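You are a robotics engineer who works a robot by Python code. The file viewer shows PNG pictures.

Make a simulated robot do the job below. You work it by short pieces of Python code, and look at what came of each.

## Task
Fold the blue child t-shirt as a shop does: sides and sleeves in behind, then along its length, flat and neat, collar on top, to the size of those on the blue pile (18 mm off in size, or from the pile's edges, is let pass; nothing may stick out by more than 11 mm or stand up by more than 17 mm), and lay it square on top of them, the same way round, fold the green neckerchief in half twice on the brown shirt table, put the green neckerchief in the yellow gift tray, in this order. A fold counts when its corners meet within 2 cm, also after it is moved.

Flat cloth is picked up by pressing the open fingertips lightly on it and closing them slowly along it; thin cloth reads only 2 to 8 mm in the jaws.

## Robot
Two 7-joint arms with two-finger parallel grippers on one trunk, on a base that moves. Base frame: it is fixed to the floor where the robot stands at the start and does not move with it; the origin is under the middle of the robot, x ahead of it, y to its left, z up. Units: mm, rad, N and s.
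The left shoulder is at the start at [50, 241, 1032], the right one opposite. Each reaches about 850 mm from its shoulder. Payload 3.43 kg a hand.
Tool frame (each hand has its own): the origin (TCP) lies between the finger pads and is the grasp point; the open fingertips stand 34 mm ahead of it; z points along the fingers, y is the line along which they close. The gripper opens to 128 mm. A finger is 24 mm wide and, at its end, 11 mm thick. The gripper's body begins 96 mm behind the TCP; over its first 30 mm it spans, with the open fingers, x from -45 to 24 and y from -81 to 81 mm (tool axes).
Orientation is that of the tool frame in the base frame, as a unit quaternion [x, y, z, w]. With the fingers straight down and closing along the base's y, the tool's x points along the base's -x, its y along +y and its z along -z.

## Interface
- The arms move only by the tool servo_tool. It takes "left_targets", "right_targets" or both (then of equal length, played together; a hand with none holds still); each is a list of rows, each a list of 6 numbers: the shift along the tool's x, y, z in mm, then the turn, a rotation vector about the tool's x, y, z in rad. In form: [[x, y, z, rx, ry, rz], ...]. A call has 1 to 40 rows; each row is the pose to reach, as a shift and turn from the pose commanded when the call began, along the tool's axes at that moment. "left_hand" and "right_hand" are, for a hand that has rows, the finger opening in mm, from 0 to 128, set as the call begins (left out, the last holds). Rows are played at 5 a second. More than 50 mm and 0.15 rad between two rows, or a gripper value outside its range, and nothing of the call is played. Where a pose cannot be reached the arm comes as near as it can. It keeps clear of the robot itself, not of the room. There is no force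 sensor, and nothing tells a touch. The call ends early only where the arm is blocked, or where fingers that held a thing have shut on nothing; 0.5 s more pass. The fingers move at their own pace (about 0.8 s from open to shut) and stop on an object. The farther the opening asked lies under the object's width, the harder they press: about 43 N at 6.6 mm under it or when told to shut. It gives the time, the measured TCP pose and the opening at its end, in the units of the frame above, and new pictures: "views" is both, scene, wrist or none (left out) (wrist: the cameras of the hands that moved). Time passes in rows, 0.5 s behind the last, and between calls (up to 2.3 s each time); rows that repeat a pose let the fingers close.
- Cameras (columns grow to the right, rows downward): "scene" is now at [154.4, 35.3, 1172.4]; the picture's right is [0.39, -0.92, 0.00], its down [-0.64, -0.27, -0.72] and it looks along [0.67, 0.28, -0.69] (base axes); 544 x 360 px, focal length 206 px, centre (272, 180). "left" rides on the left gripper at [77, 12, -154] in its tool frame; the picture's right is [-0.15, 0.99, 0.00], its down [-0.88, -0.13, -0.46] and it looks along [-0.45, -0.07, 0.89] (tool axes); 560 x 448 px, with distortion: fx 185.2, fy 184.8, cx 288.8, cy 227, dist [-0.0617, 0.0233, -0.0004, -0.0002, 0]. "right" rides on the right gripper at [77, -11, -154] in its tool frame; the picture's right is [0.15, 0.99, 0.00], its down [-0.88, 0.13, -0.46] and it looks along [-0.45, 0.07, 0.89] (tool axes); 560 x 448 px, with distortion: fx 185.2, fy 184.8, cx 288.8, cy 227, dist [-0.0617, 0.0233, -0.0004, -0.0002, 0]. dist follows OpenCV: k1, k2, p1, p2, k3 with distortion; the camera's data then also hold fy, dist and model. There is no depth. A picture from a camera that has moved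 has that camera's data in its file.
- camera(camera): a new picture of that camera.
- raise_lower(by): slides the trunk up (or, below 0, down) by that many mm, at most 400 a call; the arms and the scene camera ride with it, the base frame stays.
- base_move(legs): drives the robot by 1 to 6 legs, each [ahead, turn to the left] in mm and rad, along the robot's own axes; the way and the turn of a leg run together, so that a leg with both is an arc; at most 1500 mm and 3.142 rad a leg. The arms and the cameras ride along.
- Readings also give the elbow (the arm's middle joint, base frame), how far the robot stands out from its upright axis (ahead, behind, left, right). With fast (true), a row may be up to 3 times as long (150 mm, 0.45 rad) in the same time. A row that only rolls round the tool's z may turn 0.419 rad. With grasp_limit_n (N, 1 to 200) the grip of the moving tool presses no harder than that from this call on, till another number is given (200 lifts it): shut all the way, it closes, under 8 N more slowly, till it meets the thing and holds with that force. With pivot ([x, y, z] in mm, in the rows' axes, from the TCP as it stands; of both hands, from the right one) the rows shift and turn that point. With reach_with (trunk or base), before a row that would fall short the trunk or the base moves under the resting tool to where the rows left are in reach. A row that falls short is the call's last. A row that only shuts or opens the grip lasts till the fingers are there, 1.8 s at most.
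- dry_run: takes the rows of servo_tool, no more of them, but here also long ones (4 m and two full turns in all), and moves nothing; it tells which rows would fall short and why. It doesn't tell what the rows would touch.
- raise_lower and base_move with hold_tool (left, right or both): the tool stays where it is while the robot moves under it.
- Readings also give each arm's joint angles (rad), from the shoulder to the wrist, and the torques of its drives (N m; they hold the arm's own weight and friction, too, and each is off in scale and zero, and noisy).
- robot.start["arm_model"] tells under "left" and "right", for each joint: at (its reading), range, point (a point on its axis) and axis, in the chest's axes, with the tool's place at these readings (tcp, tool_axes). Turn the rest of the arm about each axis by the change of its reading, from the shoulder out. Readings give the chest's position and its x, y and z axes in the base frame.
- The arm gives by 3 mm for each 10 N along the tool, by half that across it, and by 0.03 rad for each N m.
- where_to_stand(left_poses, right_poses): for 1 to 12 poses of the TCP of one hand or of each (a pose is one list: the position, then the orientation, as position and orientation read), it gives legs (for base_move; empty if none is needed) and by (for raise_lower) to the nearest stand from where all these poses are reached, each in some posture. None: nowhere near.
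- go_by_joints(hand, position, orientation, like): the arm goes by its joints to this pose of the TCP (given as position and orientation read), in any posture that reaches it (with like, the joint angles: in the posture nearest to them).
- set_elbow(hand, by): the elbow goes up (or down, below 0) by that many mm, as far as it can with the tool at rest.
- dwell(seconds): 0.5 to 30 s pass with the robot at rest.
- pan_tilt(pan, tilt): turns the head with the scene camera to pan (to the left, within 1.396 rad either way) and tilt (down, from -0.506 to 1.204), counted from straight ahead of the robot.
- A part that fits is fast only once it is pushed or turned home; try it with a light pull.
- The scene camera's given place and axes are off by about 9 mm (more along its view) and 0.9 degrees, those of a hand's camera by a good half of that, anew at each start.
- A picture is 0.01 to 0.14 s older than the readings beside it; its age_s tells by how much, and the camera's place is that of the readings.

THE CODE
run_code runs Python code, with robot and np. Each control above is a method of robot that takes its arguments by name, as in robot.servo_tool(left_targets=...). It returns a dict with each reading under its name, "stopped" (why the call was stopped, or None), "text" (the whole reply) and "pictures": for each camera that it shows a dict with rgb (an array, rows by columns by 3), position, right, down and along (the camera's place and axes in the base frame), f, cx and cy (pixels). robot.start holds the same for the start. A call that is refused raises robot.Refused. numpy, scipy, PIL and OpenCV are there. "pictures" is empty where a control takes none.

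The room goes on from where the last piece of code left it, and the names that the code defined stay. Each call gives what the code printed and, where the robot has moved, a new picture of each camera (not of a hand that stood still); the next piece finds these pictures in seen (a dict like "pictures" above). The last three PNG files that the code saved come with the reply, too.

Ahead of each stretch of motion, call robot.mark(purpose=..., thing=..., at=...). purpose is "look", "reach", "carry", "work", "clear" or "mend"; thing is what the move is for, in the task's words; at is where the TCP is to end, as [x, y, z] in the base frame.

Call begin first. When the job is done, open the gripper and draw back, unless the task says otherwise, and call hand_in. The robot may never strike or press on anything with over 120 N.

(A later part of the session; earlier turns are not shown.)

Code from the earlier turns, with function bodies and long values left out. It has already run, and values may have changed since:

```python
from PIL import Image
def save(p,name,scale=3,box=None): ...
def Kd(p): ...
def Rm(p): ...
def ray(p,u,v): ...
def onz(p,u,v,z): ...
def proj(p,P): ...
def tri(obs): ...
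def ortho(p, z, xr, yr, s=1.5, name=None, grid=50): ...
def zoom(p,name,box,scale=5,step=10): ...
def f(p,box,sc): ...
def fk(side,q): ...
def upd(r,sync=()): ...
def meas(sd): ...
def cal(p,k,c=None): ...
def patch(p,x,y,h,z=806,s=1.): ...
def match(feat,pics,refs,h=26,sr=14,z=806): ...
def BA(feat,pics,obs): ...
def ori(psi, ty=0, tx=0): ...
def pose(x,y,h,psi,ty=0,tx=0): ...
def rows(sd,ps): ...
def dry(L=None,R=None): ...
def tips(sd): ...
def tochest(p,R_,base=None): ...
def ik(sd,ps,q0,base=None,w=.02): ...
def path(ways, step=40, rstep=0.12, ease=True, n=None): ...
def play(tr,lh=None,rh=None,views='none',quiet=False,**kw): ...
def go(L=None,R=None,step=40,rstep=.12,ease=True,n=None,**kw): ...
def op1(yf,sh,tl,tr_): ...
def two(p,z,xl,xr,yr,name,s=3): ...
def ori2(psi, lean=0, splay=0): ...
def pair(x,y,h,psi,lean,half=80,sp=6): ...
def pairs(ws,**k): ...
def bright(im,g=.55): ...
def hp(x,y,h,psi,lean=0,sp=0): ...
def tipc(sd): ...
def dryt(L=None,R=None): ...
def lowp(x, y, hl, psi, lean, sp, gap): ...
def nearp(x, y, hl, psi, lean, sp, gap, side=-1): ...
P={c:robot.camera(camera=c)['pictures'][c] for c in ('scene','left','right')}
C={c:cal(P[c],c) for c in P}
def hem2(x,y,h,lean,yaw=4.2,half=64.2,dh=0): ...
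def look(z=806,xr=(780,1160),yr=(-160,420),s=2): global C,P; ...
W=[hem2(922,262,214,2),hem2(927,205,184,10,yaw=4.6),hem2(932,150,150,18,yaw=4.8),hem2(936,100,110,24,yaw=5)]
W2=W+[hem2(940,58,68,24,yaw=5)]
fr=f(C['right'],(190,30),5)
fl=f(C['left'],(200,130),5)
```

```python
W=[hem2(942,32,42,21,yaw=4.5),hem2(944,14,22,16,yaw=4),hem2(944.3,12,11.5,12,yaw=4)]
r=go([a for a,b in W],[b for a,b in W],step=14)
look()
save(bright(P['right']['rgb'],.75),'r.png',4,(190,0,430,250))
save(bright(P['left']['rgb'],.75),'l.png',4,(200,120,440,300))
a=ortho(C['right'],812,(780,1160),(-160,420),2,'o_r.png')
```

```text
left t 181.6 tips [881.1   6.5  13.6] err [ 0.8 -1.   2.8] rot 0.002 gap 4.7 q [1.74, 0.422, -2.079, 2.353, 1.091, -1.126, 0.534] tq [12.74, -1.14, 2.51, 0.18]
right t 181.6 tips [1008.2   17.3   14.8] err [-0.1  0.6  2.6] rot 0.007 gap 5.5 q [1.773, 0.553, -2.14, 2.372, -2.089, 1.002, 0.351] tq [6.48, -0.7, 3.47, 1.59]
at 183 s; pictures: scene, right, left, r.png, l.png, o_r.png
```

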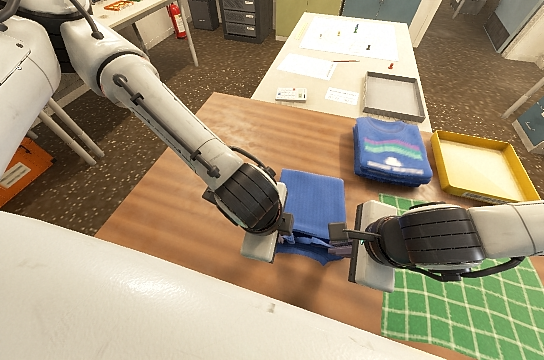

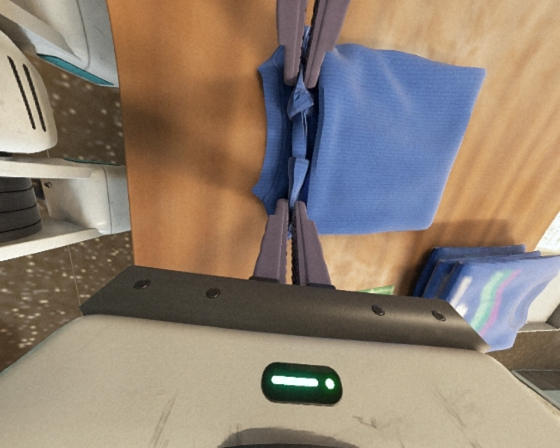

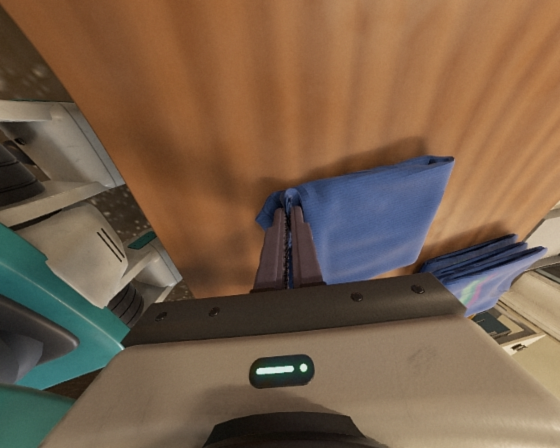

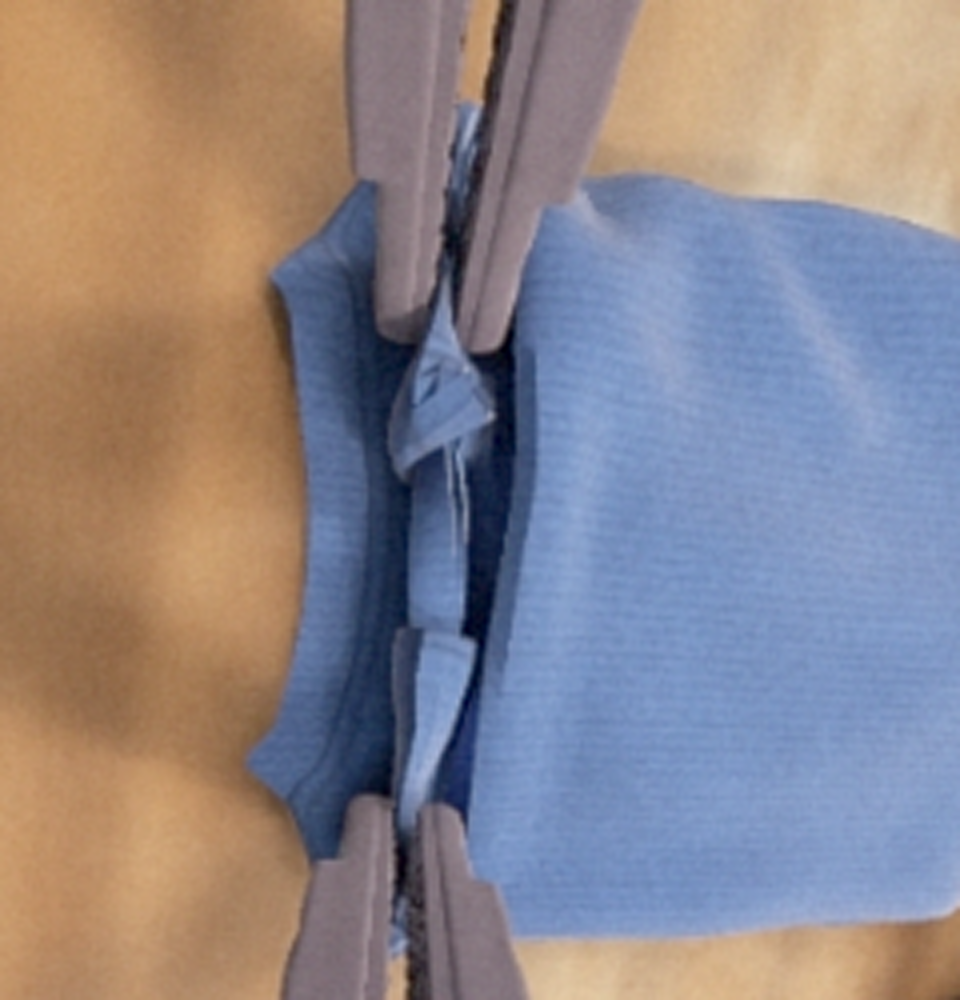

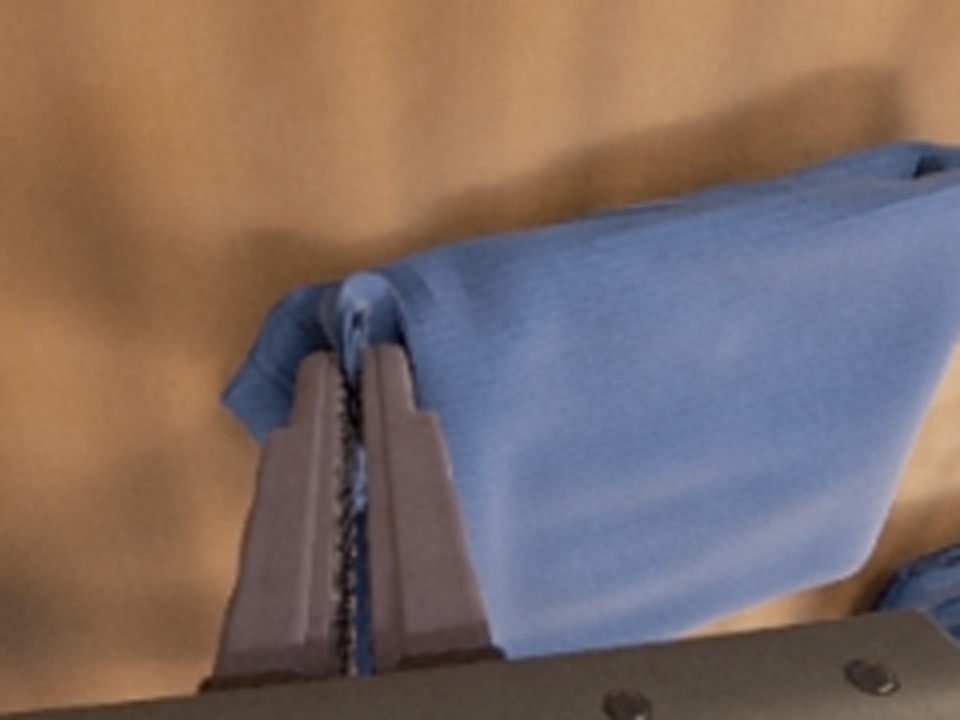

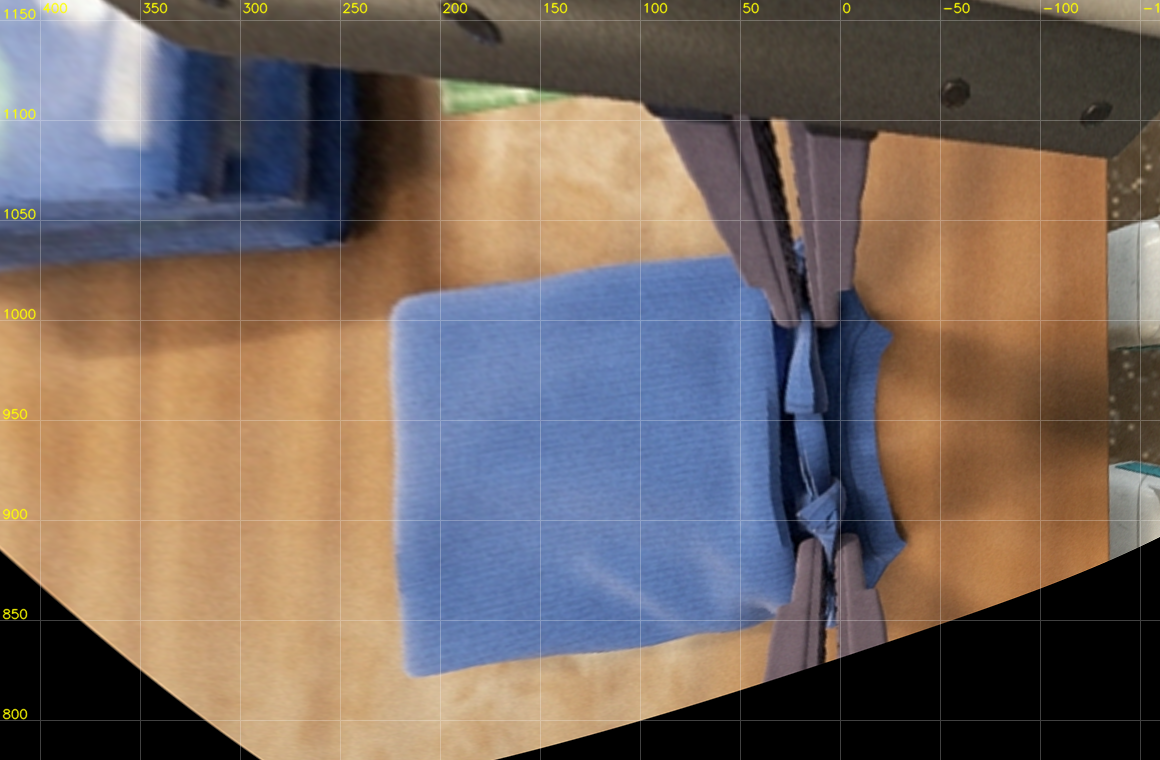

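```python
robot.mark(purpose='clear',thing='blue child t-shirt',at=[878,0,895])
W=[hem2(944.3,11,14,10,yaw=4),hem2(944.5,7,16,6,yaw=4),hem2(944.8,3,18,4,yaw=4),hem2(945,-2,26,3,yaw=4),hem2(945,-4,44,3,yaw=4,half=66),hem2(944,4,62,3,yaw=4,half=70)]
print(dryt([a for a,b in W],[b for a,b in W]))
r=play({'left':[a for a,b in W],'right':[b for a,b in W]},lh=24,rh=24)
look()
save(bright(P['right']['rgb'],.75),'r.png',4,(190,0,430,250))
save(bright(P['left']['rgb'],.75),'l.png',4,(200,120,440,300))
a=ortho(C['right'],812,(780,1160),(-160,420),2,'o_r.png')
```

```text
every row is in reach
left t 184.8 tips [874.7  -2.2  62.6] err [ 0.4 -1.2  1.3] rot 0.004 gap 23.8 q [1.862, 0.527, -1.976, 2.316, 1.497, -1.089, 0.267] tq [14.53, -0.81, 3.83, -0.59]
right t 184.8 tips [1014.8    8.3   63. ] err [ 1.  -0.6  0.3] rot 0.002 gap 24.2 q [1.915, 0.62, -2.054, 2.318, -1.618, 0.991, 0.061] tq [8.77, -0.53, 6.91, -0.52]
at 185 s; pictures: scene, right, left, r.png, l.png, o_r.png
```

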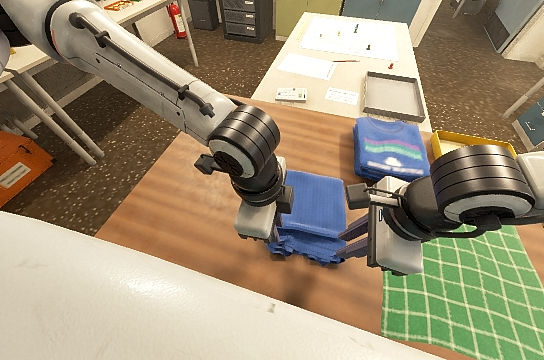

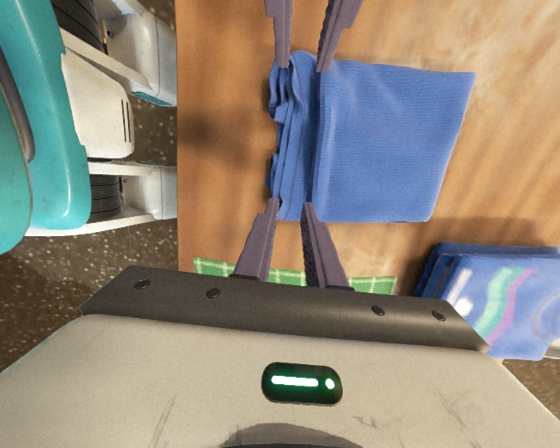

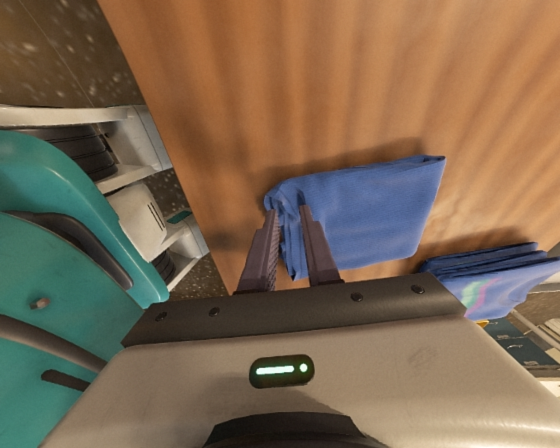

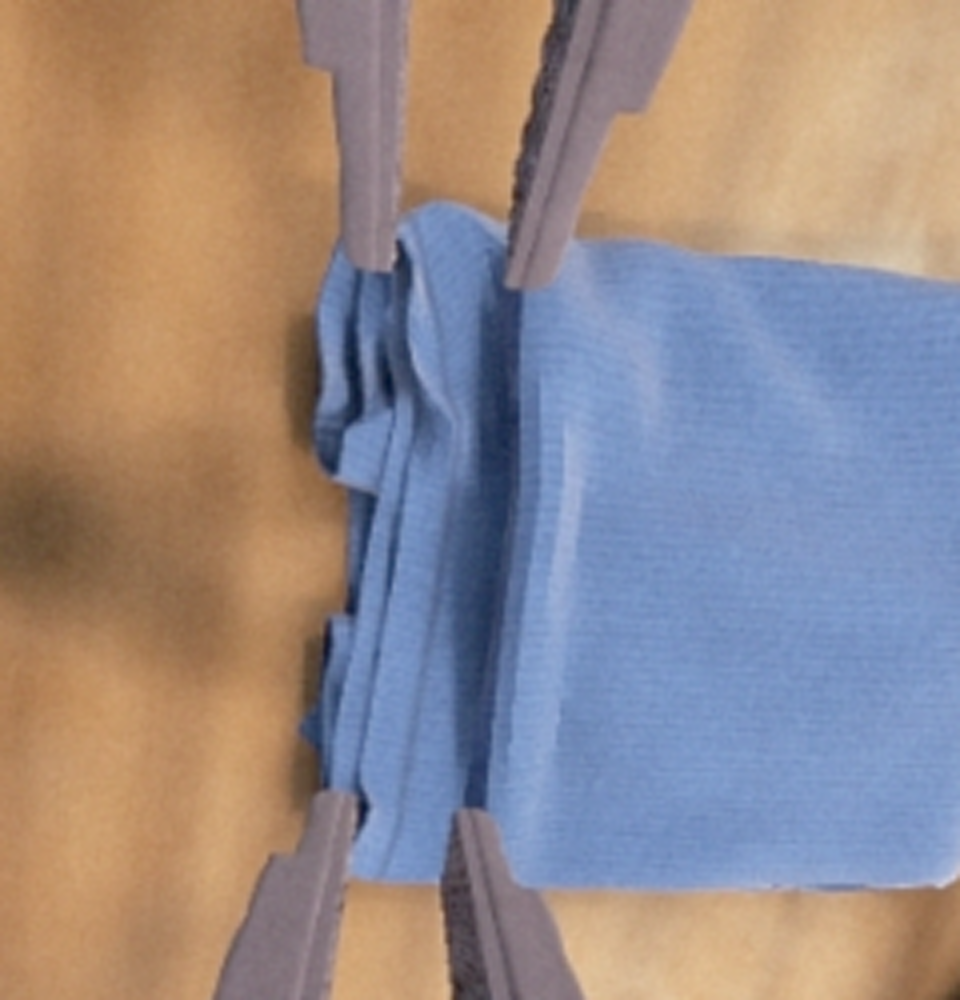

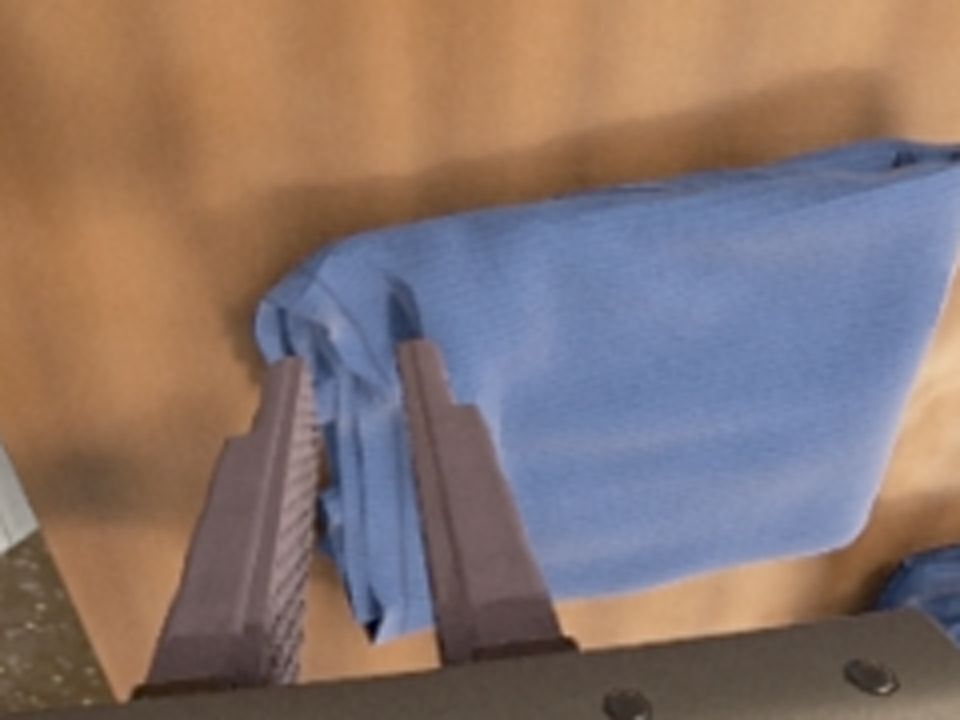

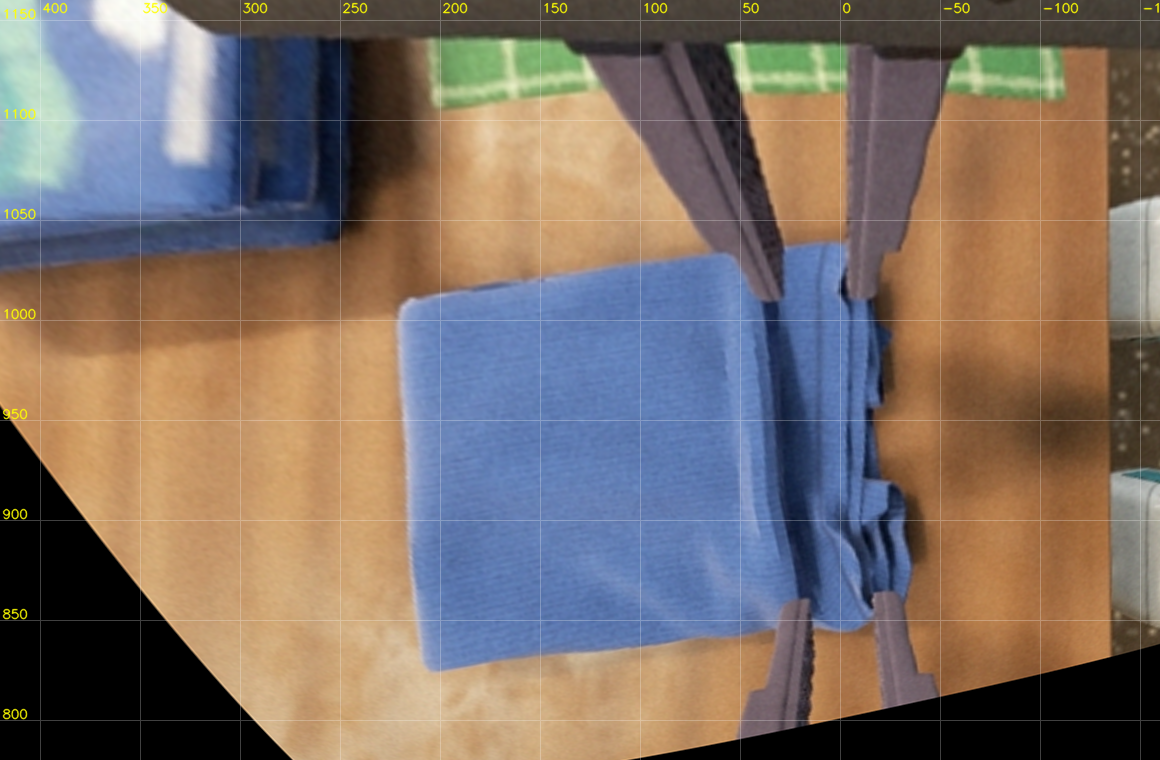

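```python
ims=[bright(ortho(C[k],812,(820,1060),(-60,100),3,grid=20),.75) for k in ('scene','right','left')]
Image.fromarray(np.hstack(ims)).save('o3.png')
print([C[k]['position'].round(0) for k in ('scene','right','left')])
save(bright(P['scene']['rgb'],.7),'s.png',10,(255,200,365,280))
```

```text
[array([ 914., -167., 1286.]), array([ 977.,  -14., 1055.]), array([ 767.,   -6., 1039.])]
at 185 s; pictures: o3.png, s.png
```

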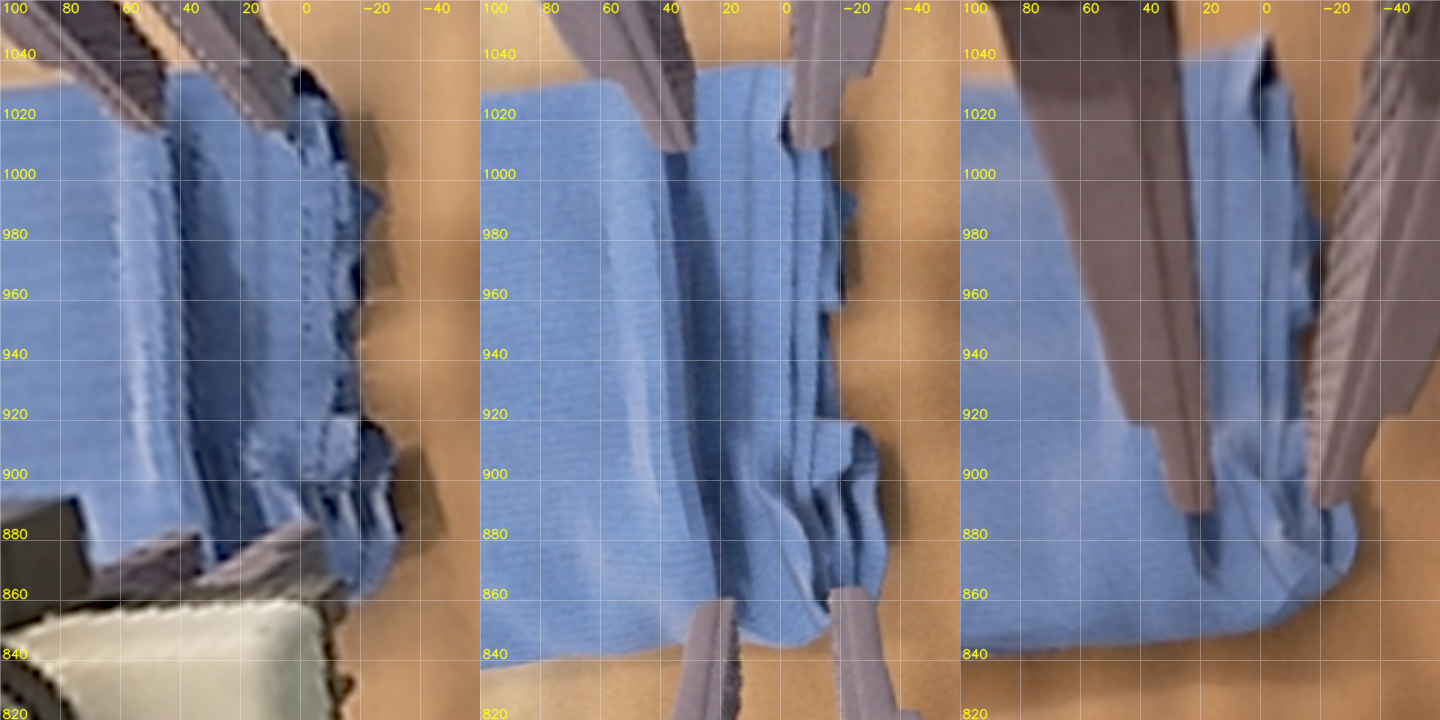

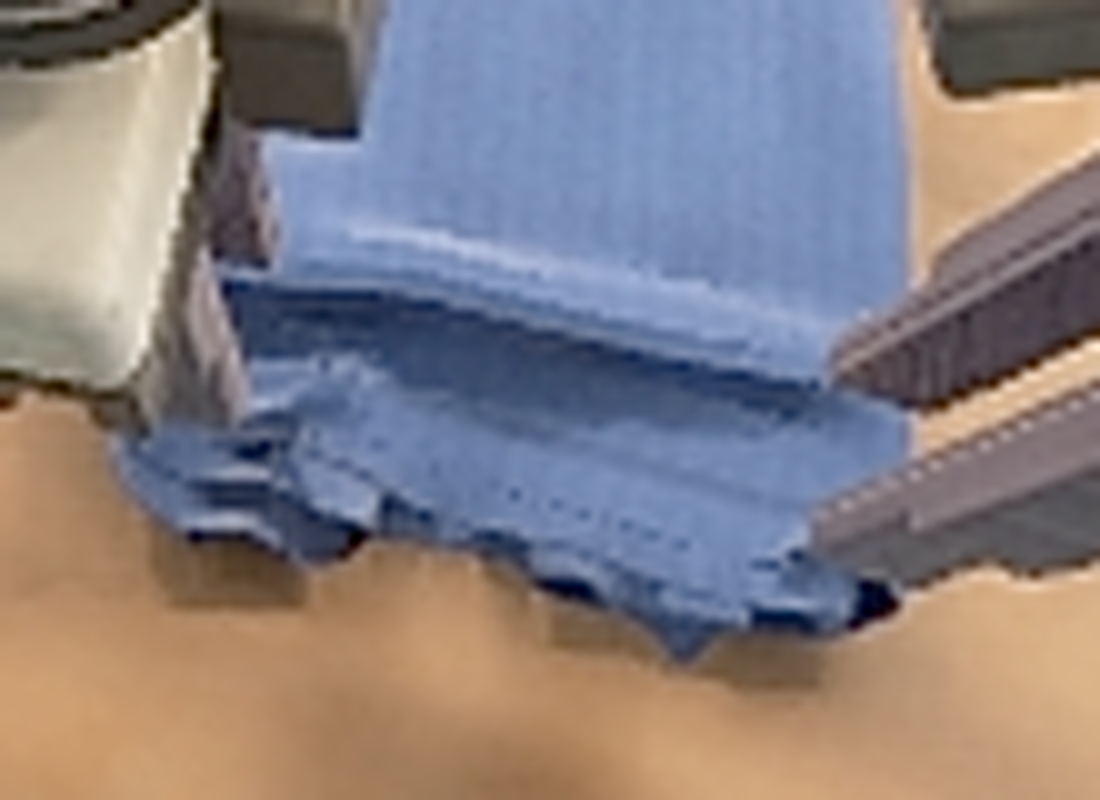

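```python
robot.mark(purpose='work',thing='blue child t-shirt',at=[880,8,848])
L=[lowp(879,9,40,184,0,-7,4),lowp(880,9,24,184,0,-7,4),lowp(880,8,12,184,0,-7,4)]
R=[lowp(1009,19,40,183,0,9,4),lowp(1008,19,24,183,0,9,4),lowp(1008,18,12.5,183,0,9,4)]
print(dryt(L,R))
r=go(L,R,step=13,lh=4,rh=4)
L=[lowp(880,8+d,12,184,0,-7,4) for d in (1,3,5,7)]
R=[lowp(1008,18+d,12.5,183,0,9,4) for d in (1,3,5,7)]
r=play({'left':L,'right':R},lh=78,rh=78)
look()
ims=[bright(ortho(C[k],812,(800,1060),(-70,250),2,grid=50),.75) for k in ('scene','right')]
Image.fromarray(np.hstack(ims)).save('o3.png')
save(bright(P['right']['rgb'],.75),'r.png',4,(190,0,500,260))
save(bright(P['left']['rgb'],.75),'l.png',4,(200,120,480,300))
```

```text
every row is in reach
left t 186.6 tips [880.1   7.   14.7] err [ 0.1 -0.8  1.3] rot 0.005 gap 3.9 q [1.758, 0.463, -2.051, 2.187, 1.454, -1.035, 0.213] tq [14.96, -0.88, 3.51, -0.05]
right t 186.6 tips [1008.9   17.8   14.3] err [ 0.9 -0.1 -0.1] rot 0.006 gap 0.0 q [1.803, 0.525, -2.114, 2.173, -1.635, 0.949, -0.024] tq [9.82, 0.42, 6.67, 0.48]
left t 187.7 tips [880.5  13.6  14.6] err [ 0.5 -1.2  1.2] rot 0.005 gap 78.4 q [1.754, 0.464, -2.047, 2.166, 1.466, -1.035, 0.188] tq [14.61, -1.04, 3.58, -0.38]
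right t 187.7 tips [1008.4   24.2   14.8] err [ 0.4 -0.7  0.4] rot 0.006 gap 78.0 q [1.801, 0.524, -2.108, 2.15, -1.62, 0.953, -0.049] tq [9.47, -0.35, 7.0, -0.07]
at 189 s; pictures: scene, right, left, o3.png, r.png, l.png
```

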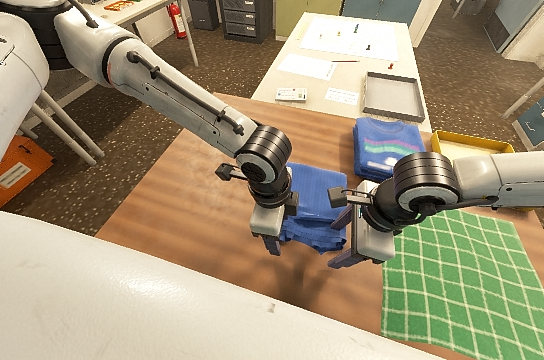

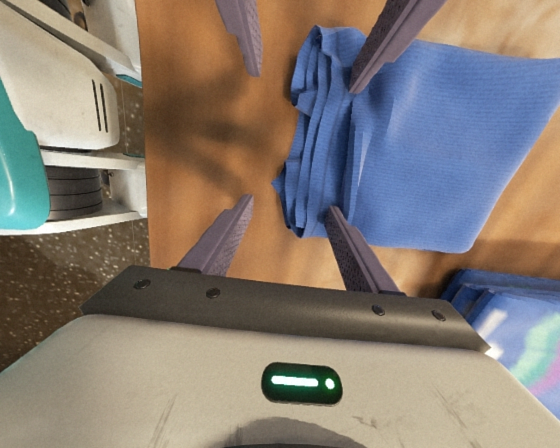

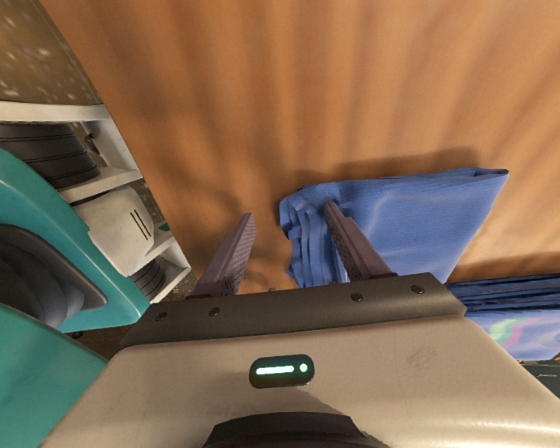

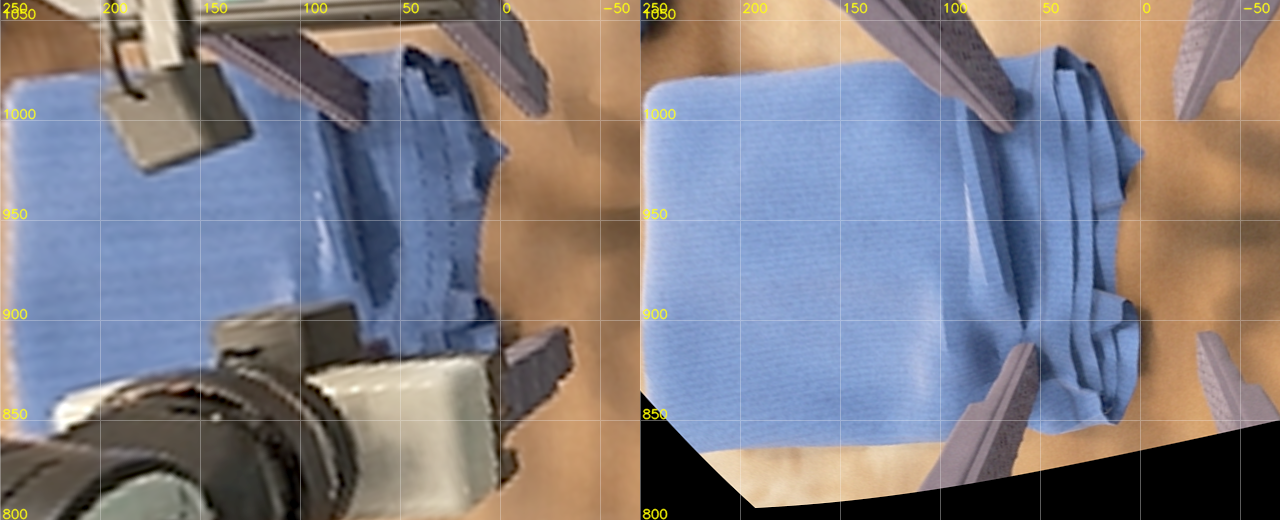

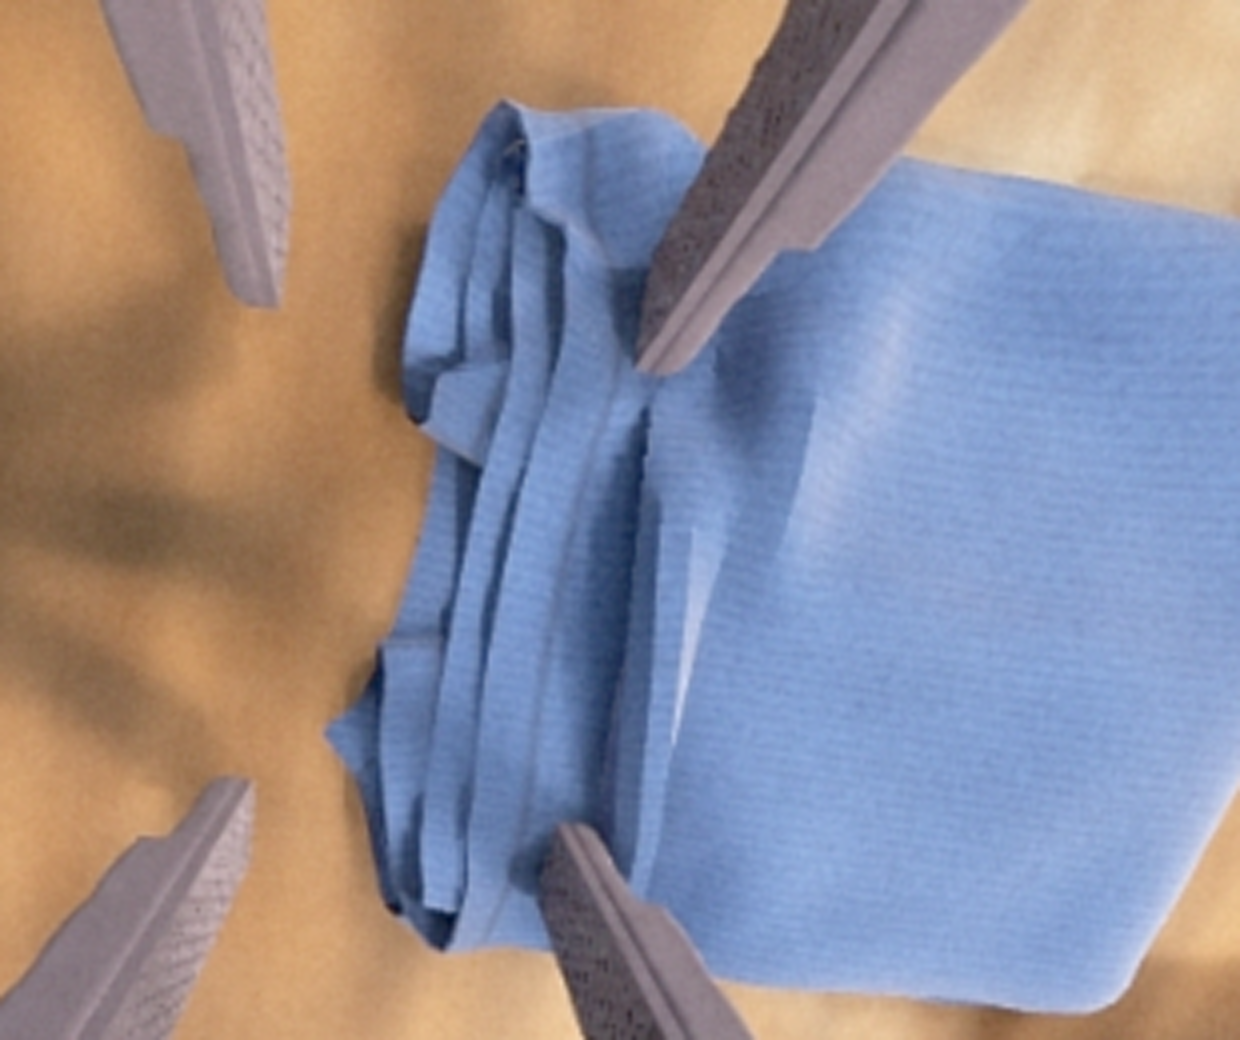

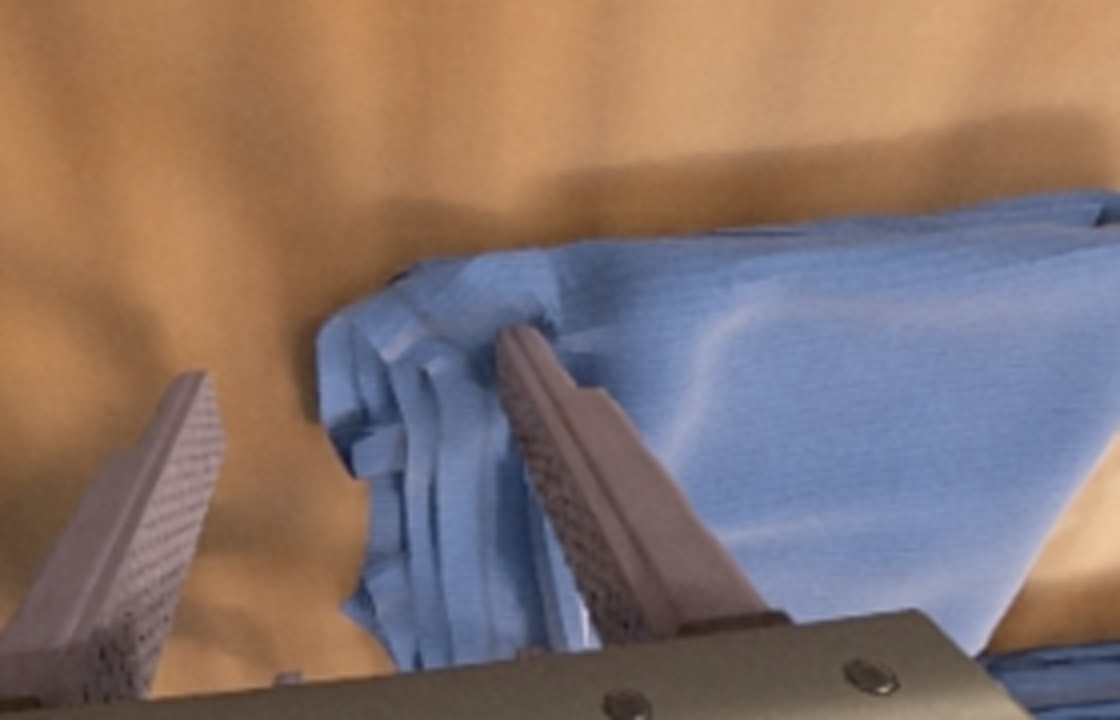

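```python
def two(x,y,h,lean,yaw=4.5,half=69,spl=7,spr=7,dh=0,roll=0):
    a=np.radians(yaw);d=np.array([np.cos(a),np.sin(a)])*half
    return hp(x-d[0],y-d[1],h+dh,180+yaw,lean,-spl+roll),hp(x+d[0],y+d[1],h-dh,180+yaw,lean,spr+roll)
def dW(W): return dryt([a for a,b in W],[b for a,b in W])
W0=[two(940,40,50,0),two(928,215,50,-4),two(926,230,7,-5),two(930,225,120,-5),two(935,200,260,0),two(940,200,330,0)]
print(dW(W0)[:300])
for nm,W1 in dict(a=[two(1020,260,345,15),two(1100,380,345,45),two(1112,485,300,62),two(1117,430,235,62),two(1124,340,145,62),two(1130,268,64,62)],
   b=[two(1020,260,345,20),two(1100,380,345,50),two(1112,485,300,72),two(1117,430,235,70),two(1124,340,145,66),two(1130,268,64,62)]).items():
    print(nm,dW(W0+W1)[:700])
```

```text
every row is in reach
a left hand would fall short: row 9 (row 9: the arm would meet the robot's body; short by 24.0 mm and 0.07 rad; the last pose is in reach with the trunk moved by -200.0 mm; with reach_with the robot looks for a place from which the rows are in reach)
b every row is in reach
at 189 s; pictures: scene
```

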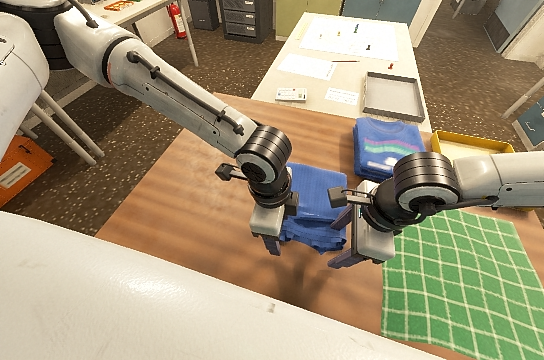

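```python
robot.mark(purpose='reach',thing='blue child t-shirt',at=[858,222,880])
L=[hp(880,15,42,184,0,-7),hp(874,70,62,184,-1,-7)]
R=[hp(1008,25,42,183,0,9),hp(1006,80,62,184,-1,8)]
a,b=two(926,222,50,-5,yaw=4.5,half=68)
r=go(L+[a],R+[b],step=36,lh=42,rh=42)
look()
ims=[bright(ortho(C[k],815,(790,1060),(-40,290),2,grid=50),.75) for k in ('scene','right')]
Image.fromarray(np.hstack(ims)).save('o3.png')
save(bright(P['right']['rgb'],.75),'r.png',4,(90,10,380,260))
save(bright(P['left']['rgb'],.75),'l.png',4,(80,120,380,320))
```

```text
left t 191.1 tips [858.3 215.3  49.6] err [ 0.2 -1.2 -0.4] rot 0.006 gap 42.1 q [1.662, 0.347, -1.878, 1.267, 1.89, -1.288, -0.637] tq [22.22, -0.26, 3.86, -0.88]
right t 191.1 tips [993.8 226.8  50.1] err [-0.1 -0.4  0.1] rot 0.006 gap 41.7 q [1.67, 0.222, -1.925, 1.114, -1.173, 1.306, -0.846] tq [14.62, 0.73, 6.64, -1.32]
at 191 s; pictures: scene, right, left, o3.png, r.png, l.png
```

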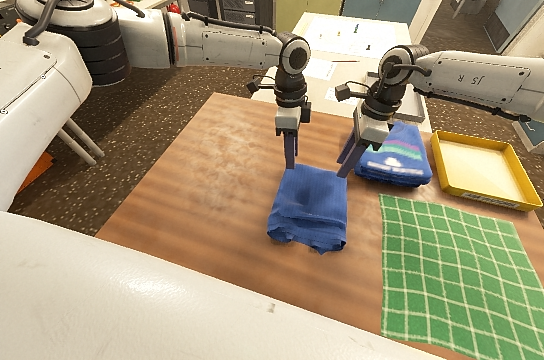

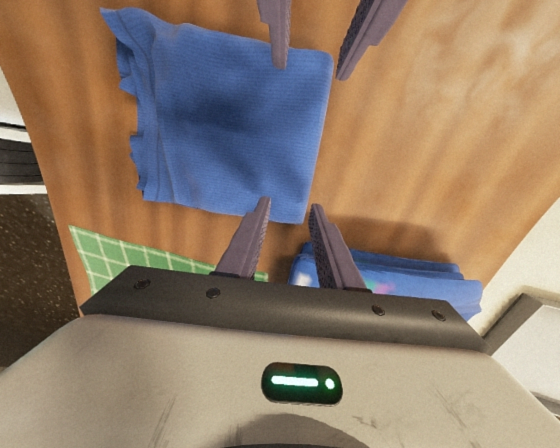

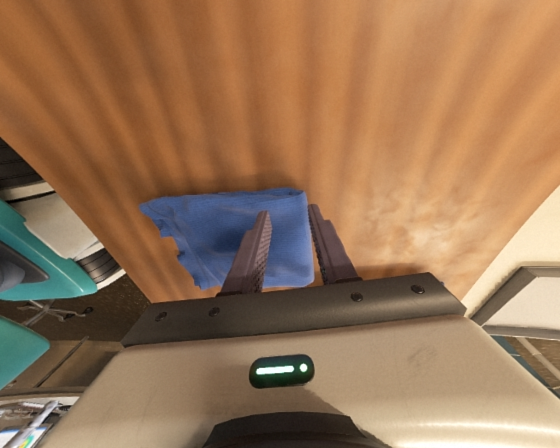

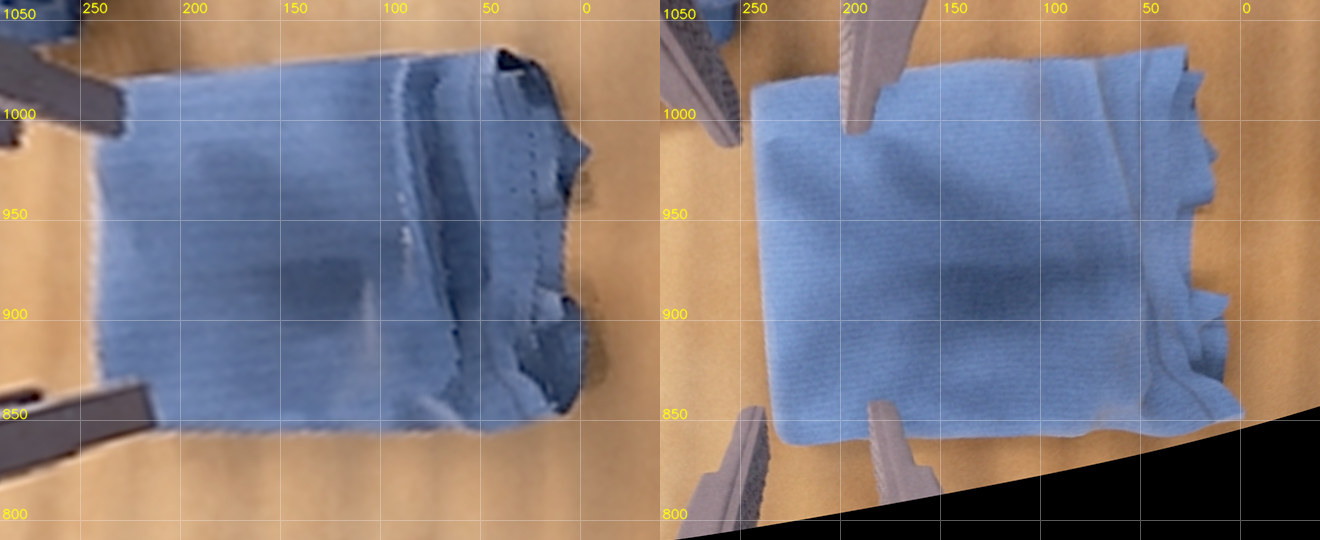

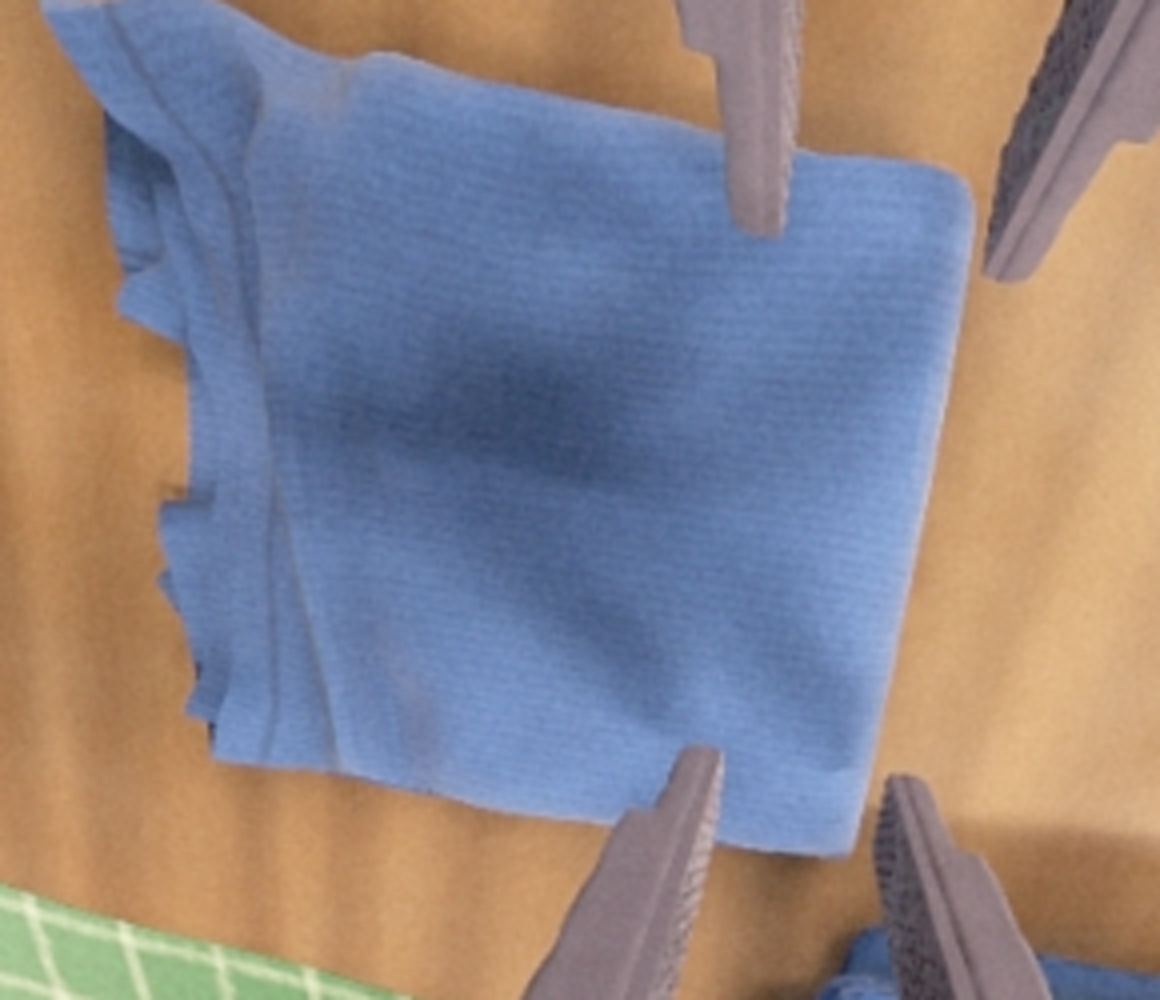

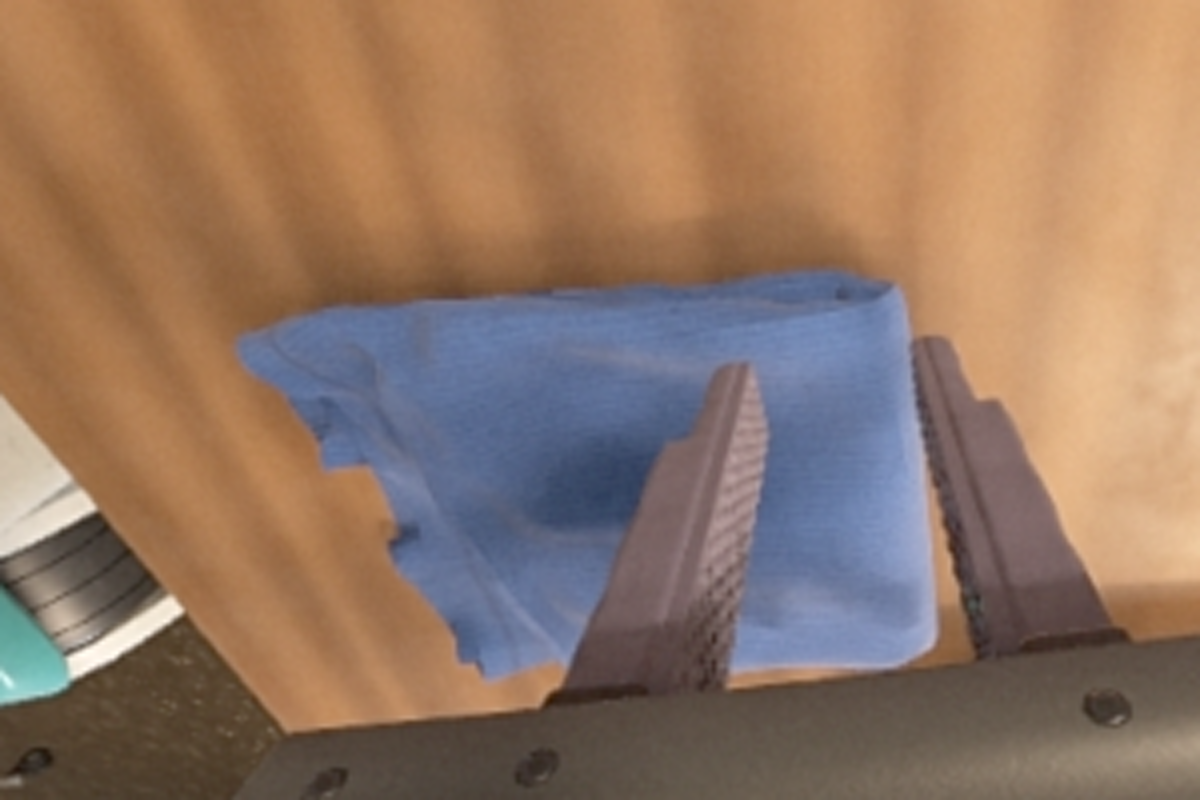

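```python
L=[hp(861,227,30,184.5,-8,-6),hp(862,227,7.2,184.5,-9,-6)]
R=[hp(994,241,30,184.5,-12,7),hp(994,240.5,6.8,184.5,-14,7)]
print(dryt(L,R))
robot.mark(purpose='reach',thing='blue child t-shirt',at=[858,232,841])
r=go(L,R,step=12,rstep=.06,lh=32,rh=32)
look()
save(bright(P['right']['rgb'],.75),'r.png',4,(140,0,380,260))
save(bright(P['left']['rgb'],.75),'l.png',5,(160,140,360,310))
```

```text
every row is in reach
left t 192.5 tips [862.3 226.2   7.9] err [ 0.3 -0.8  0.7] rot 0.002 gap 32.4 q [1.571, 0.237, -1.906, 1.038, 1.939, -1.309, -0.757] tq [21.16, -1.0, 3.41, -0.84]
right t 192.5 tips [994.3 239.9   7.5] err [ 0.2 -0.6  0.7] rot 0.004 gap 32.0 q [1.501, -0.007, -1.908, 0.562, -1.101, 1.501, -1.122] tq [14.75, -0.14, 3.87, -1.14]
at 193 s; pictures: scene, right, left, r.png, l.png
```

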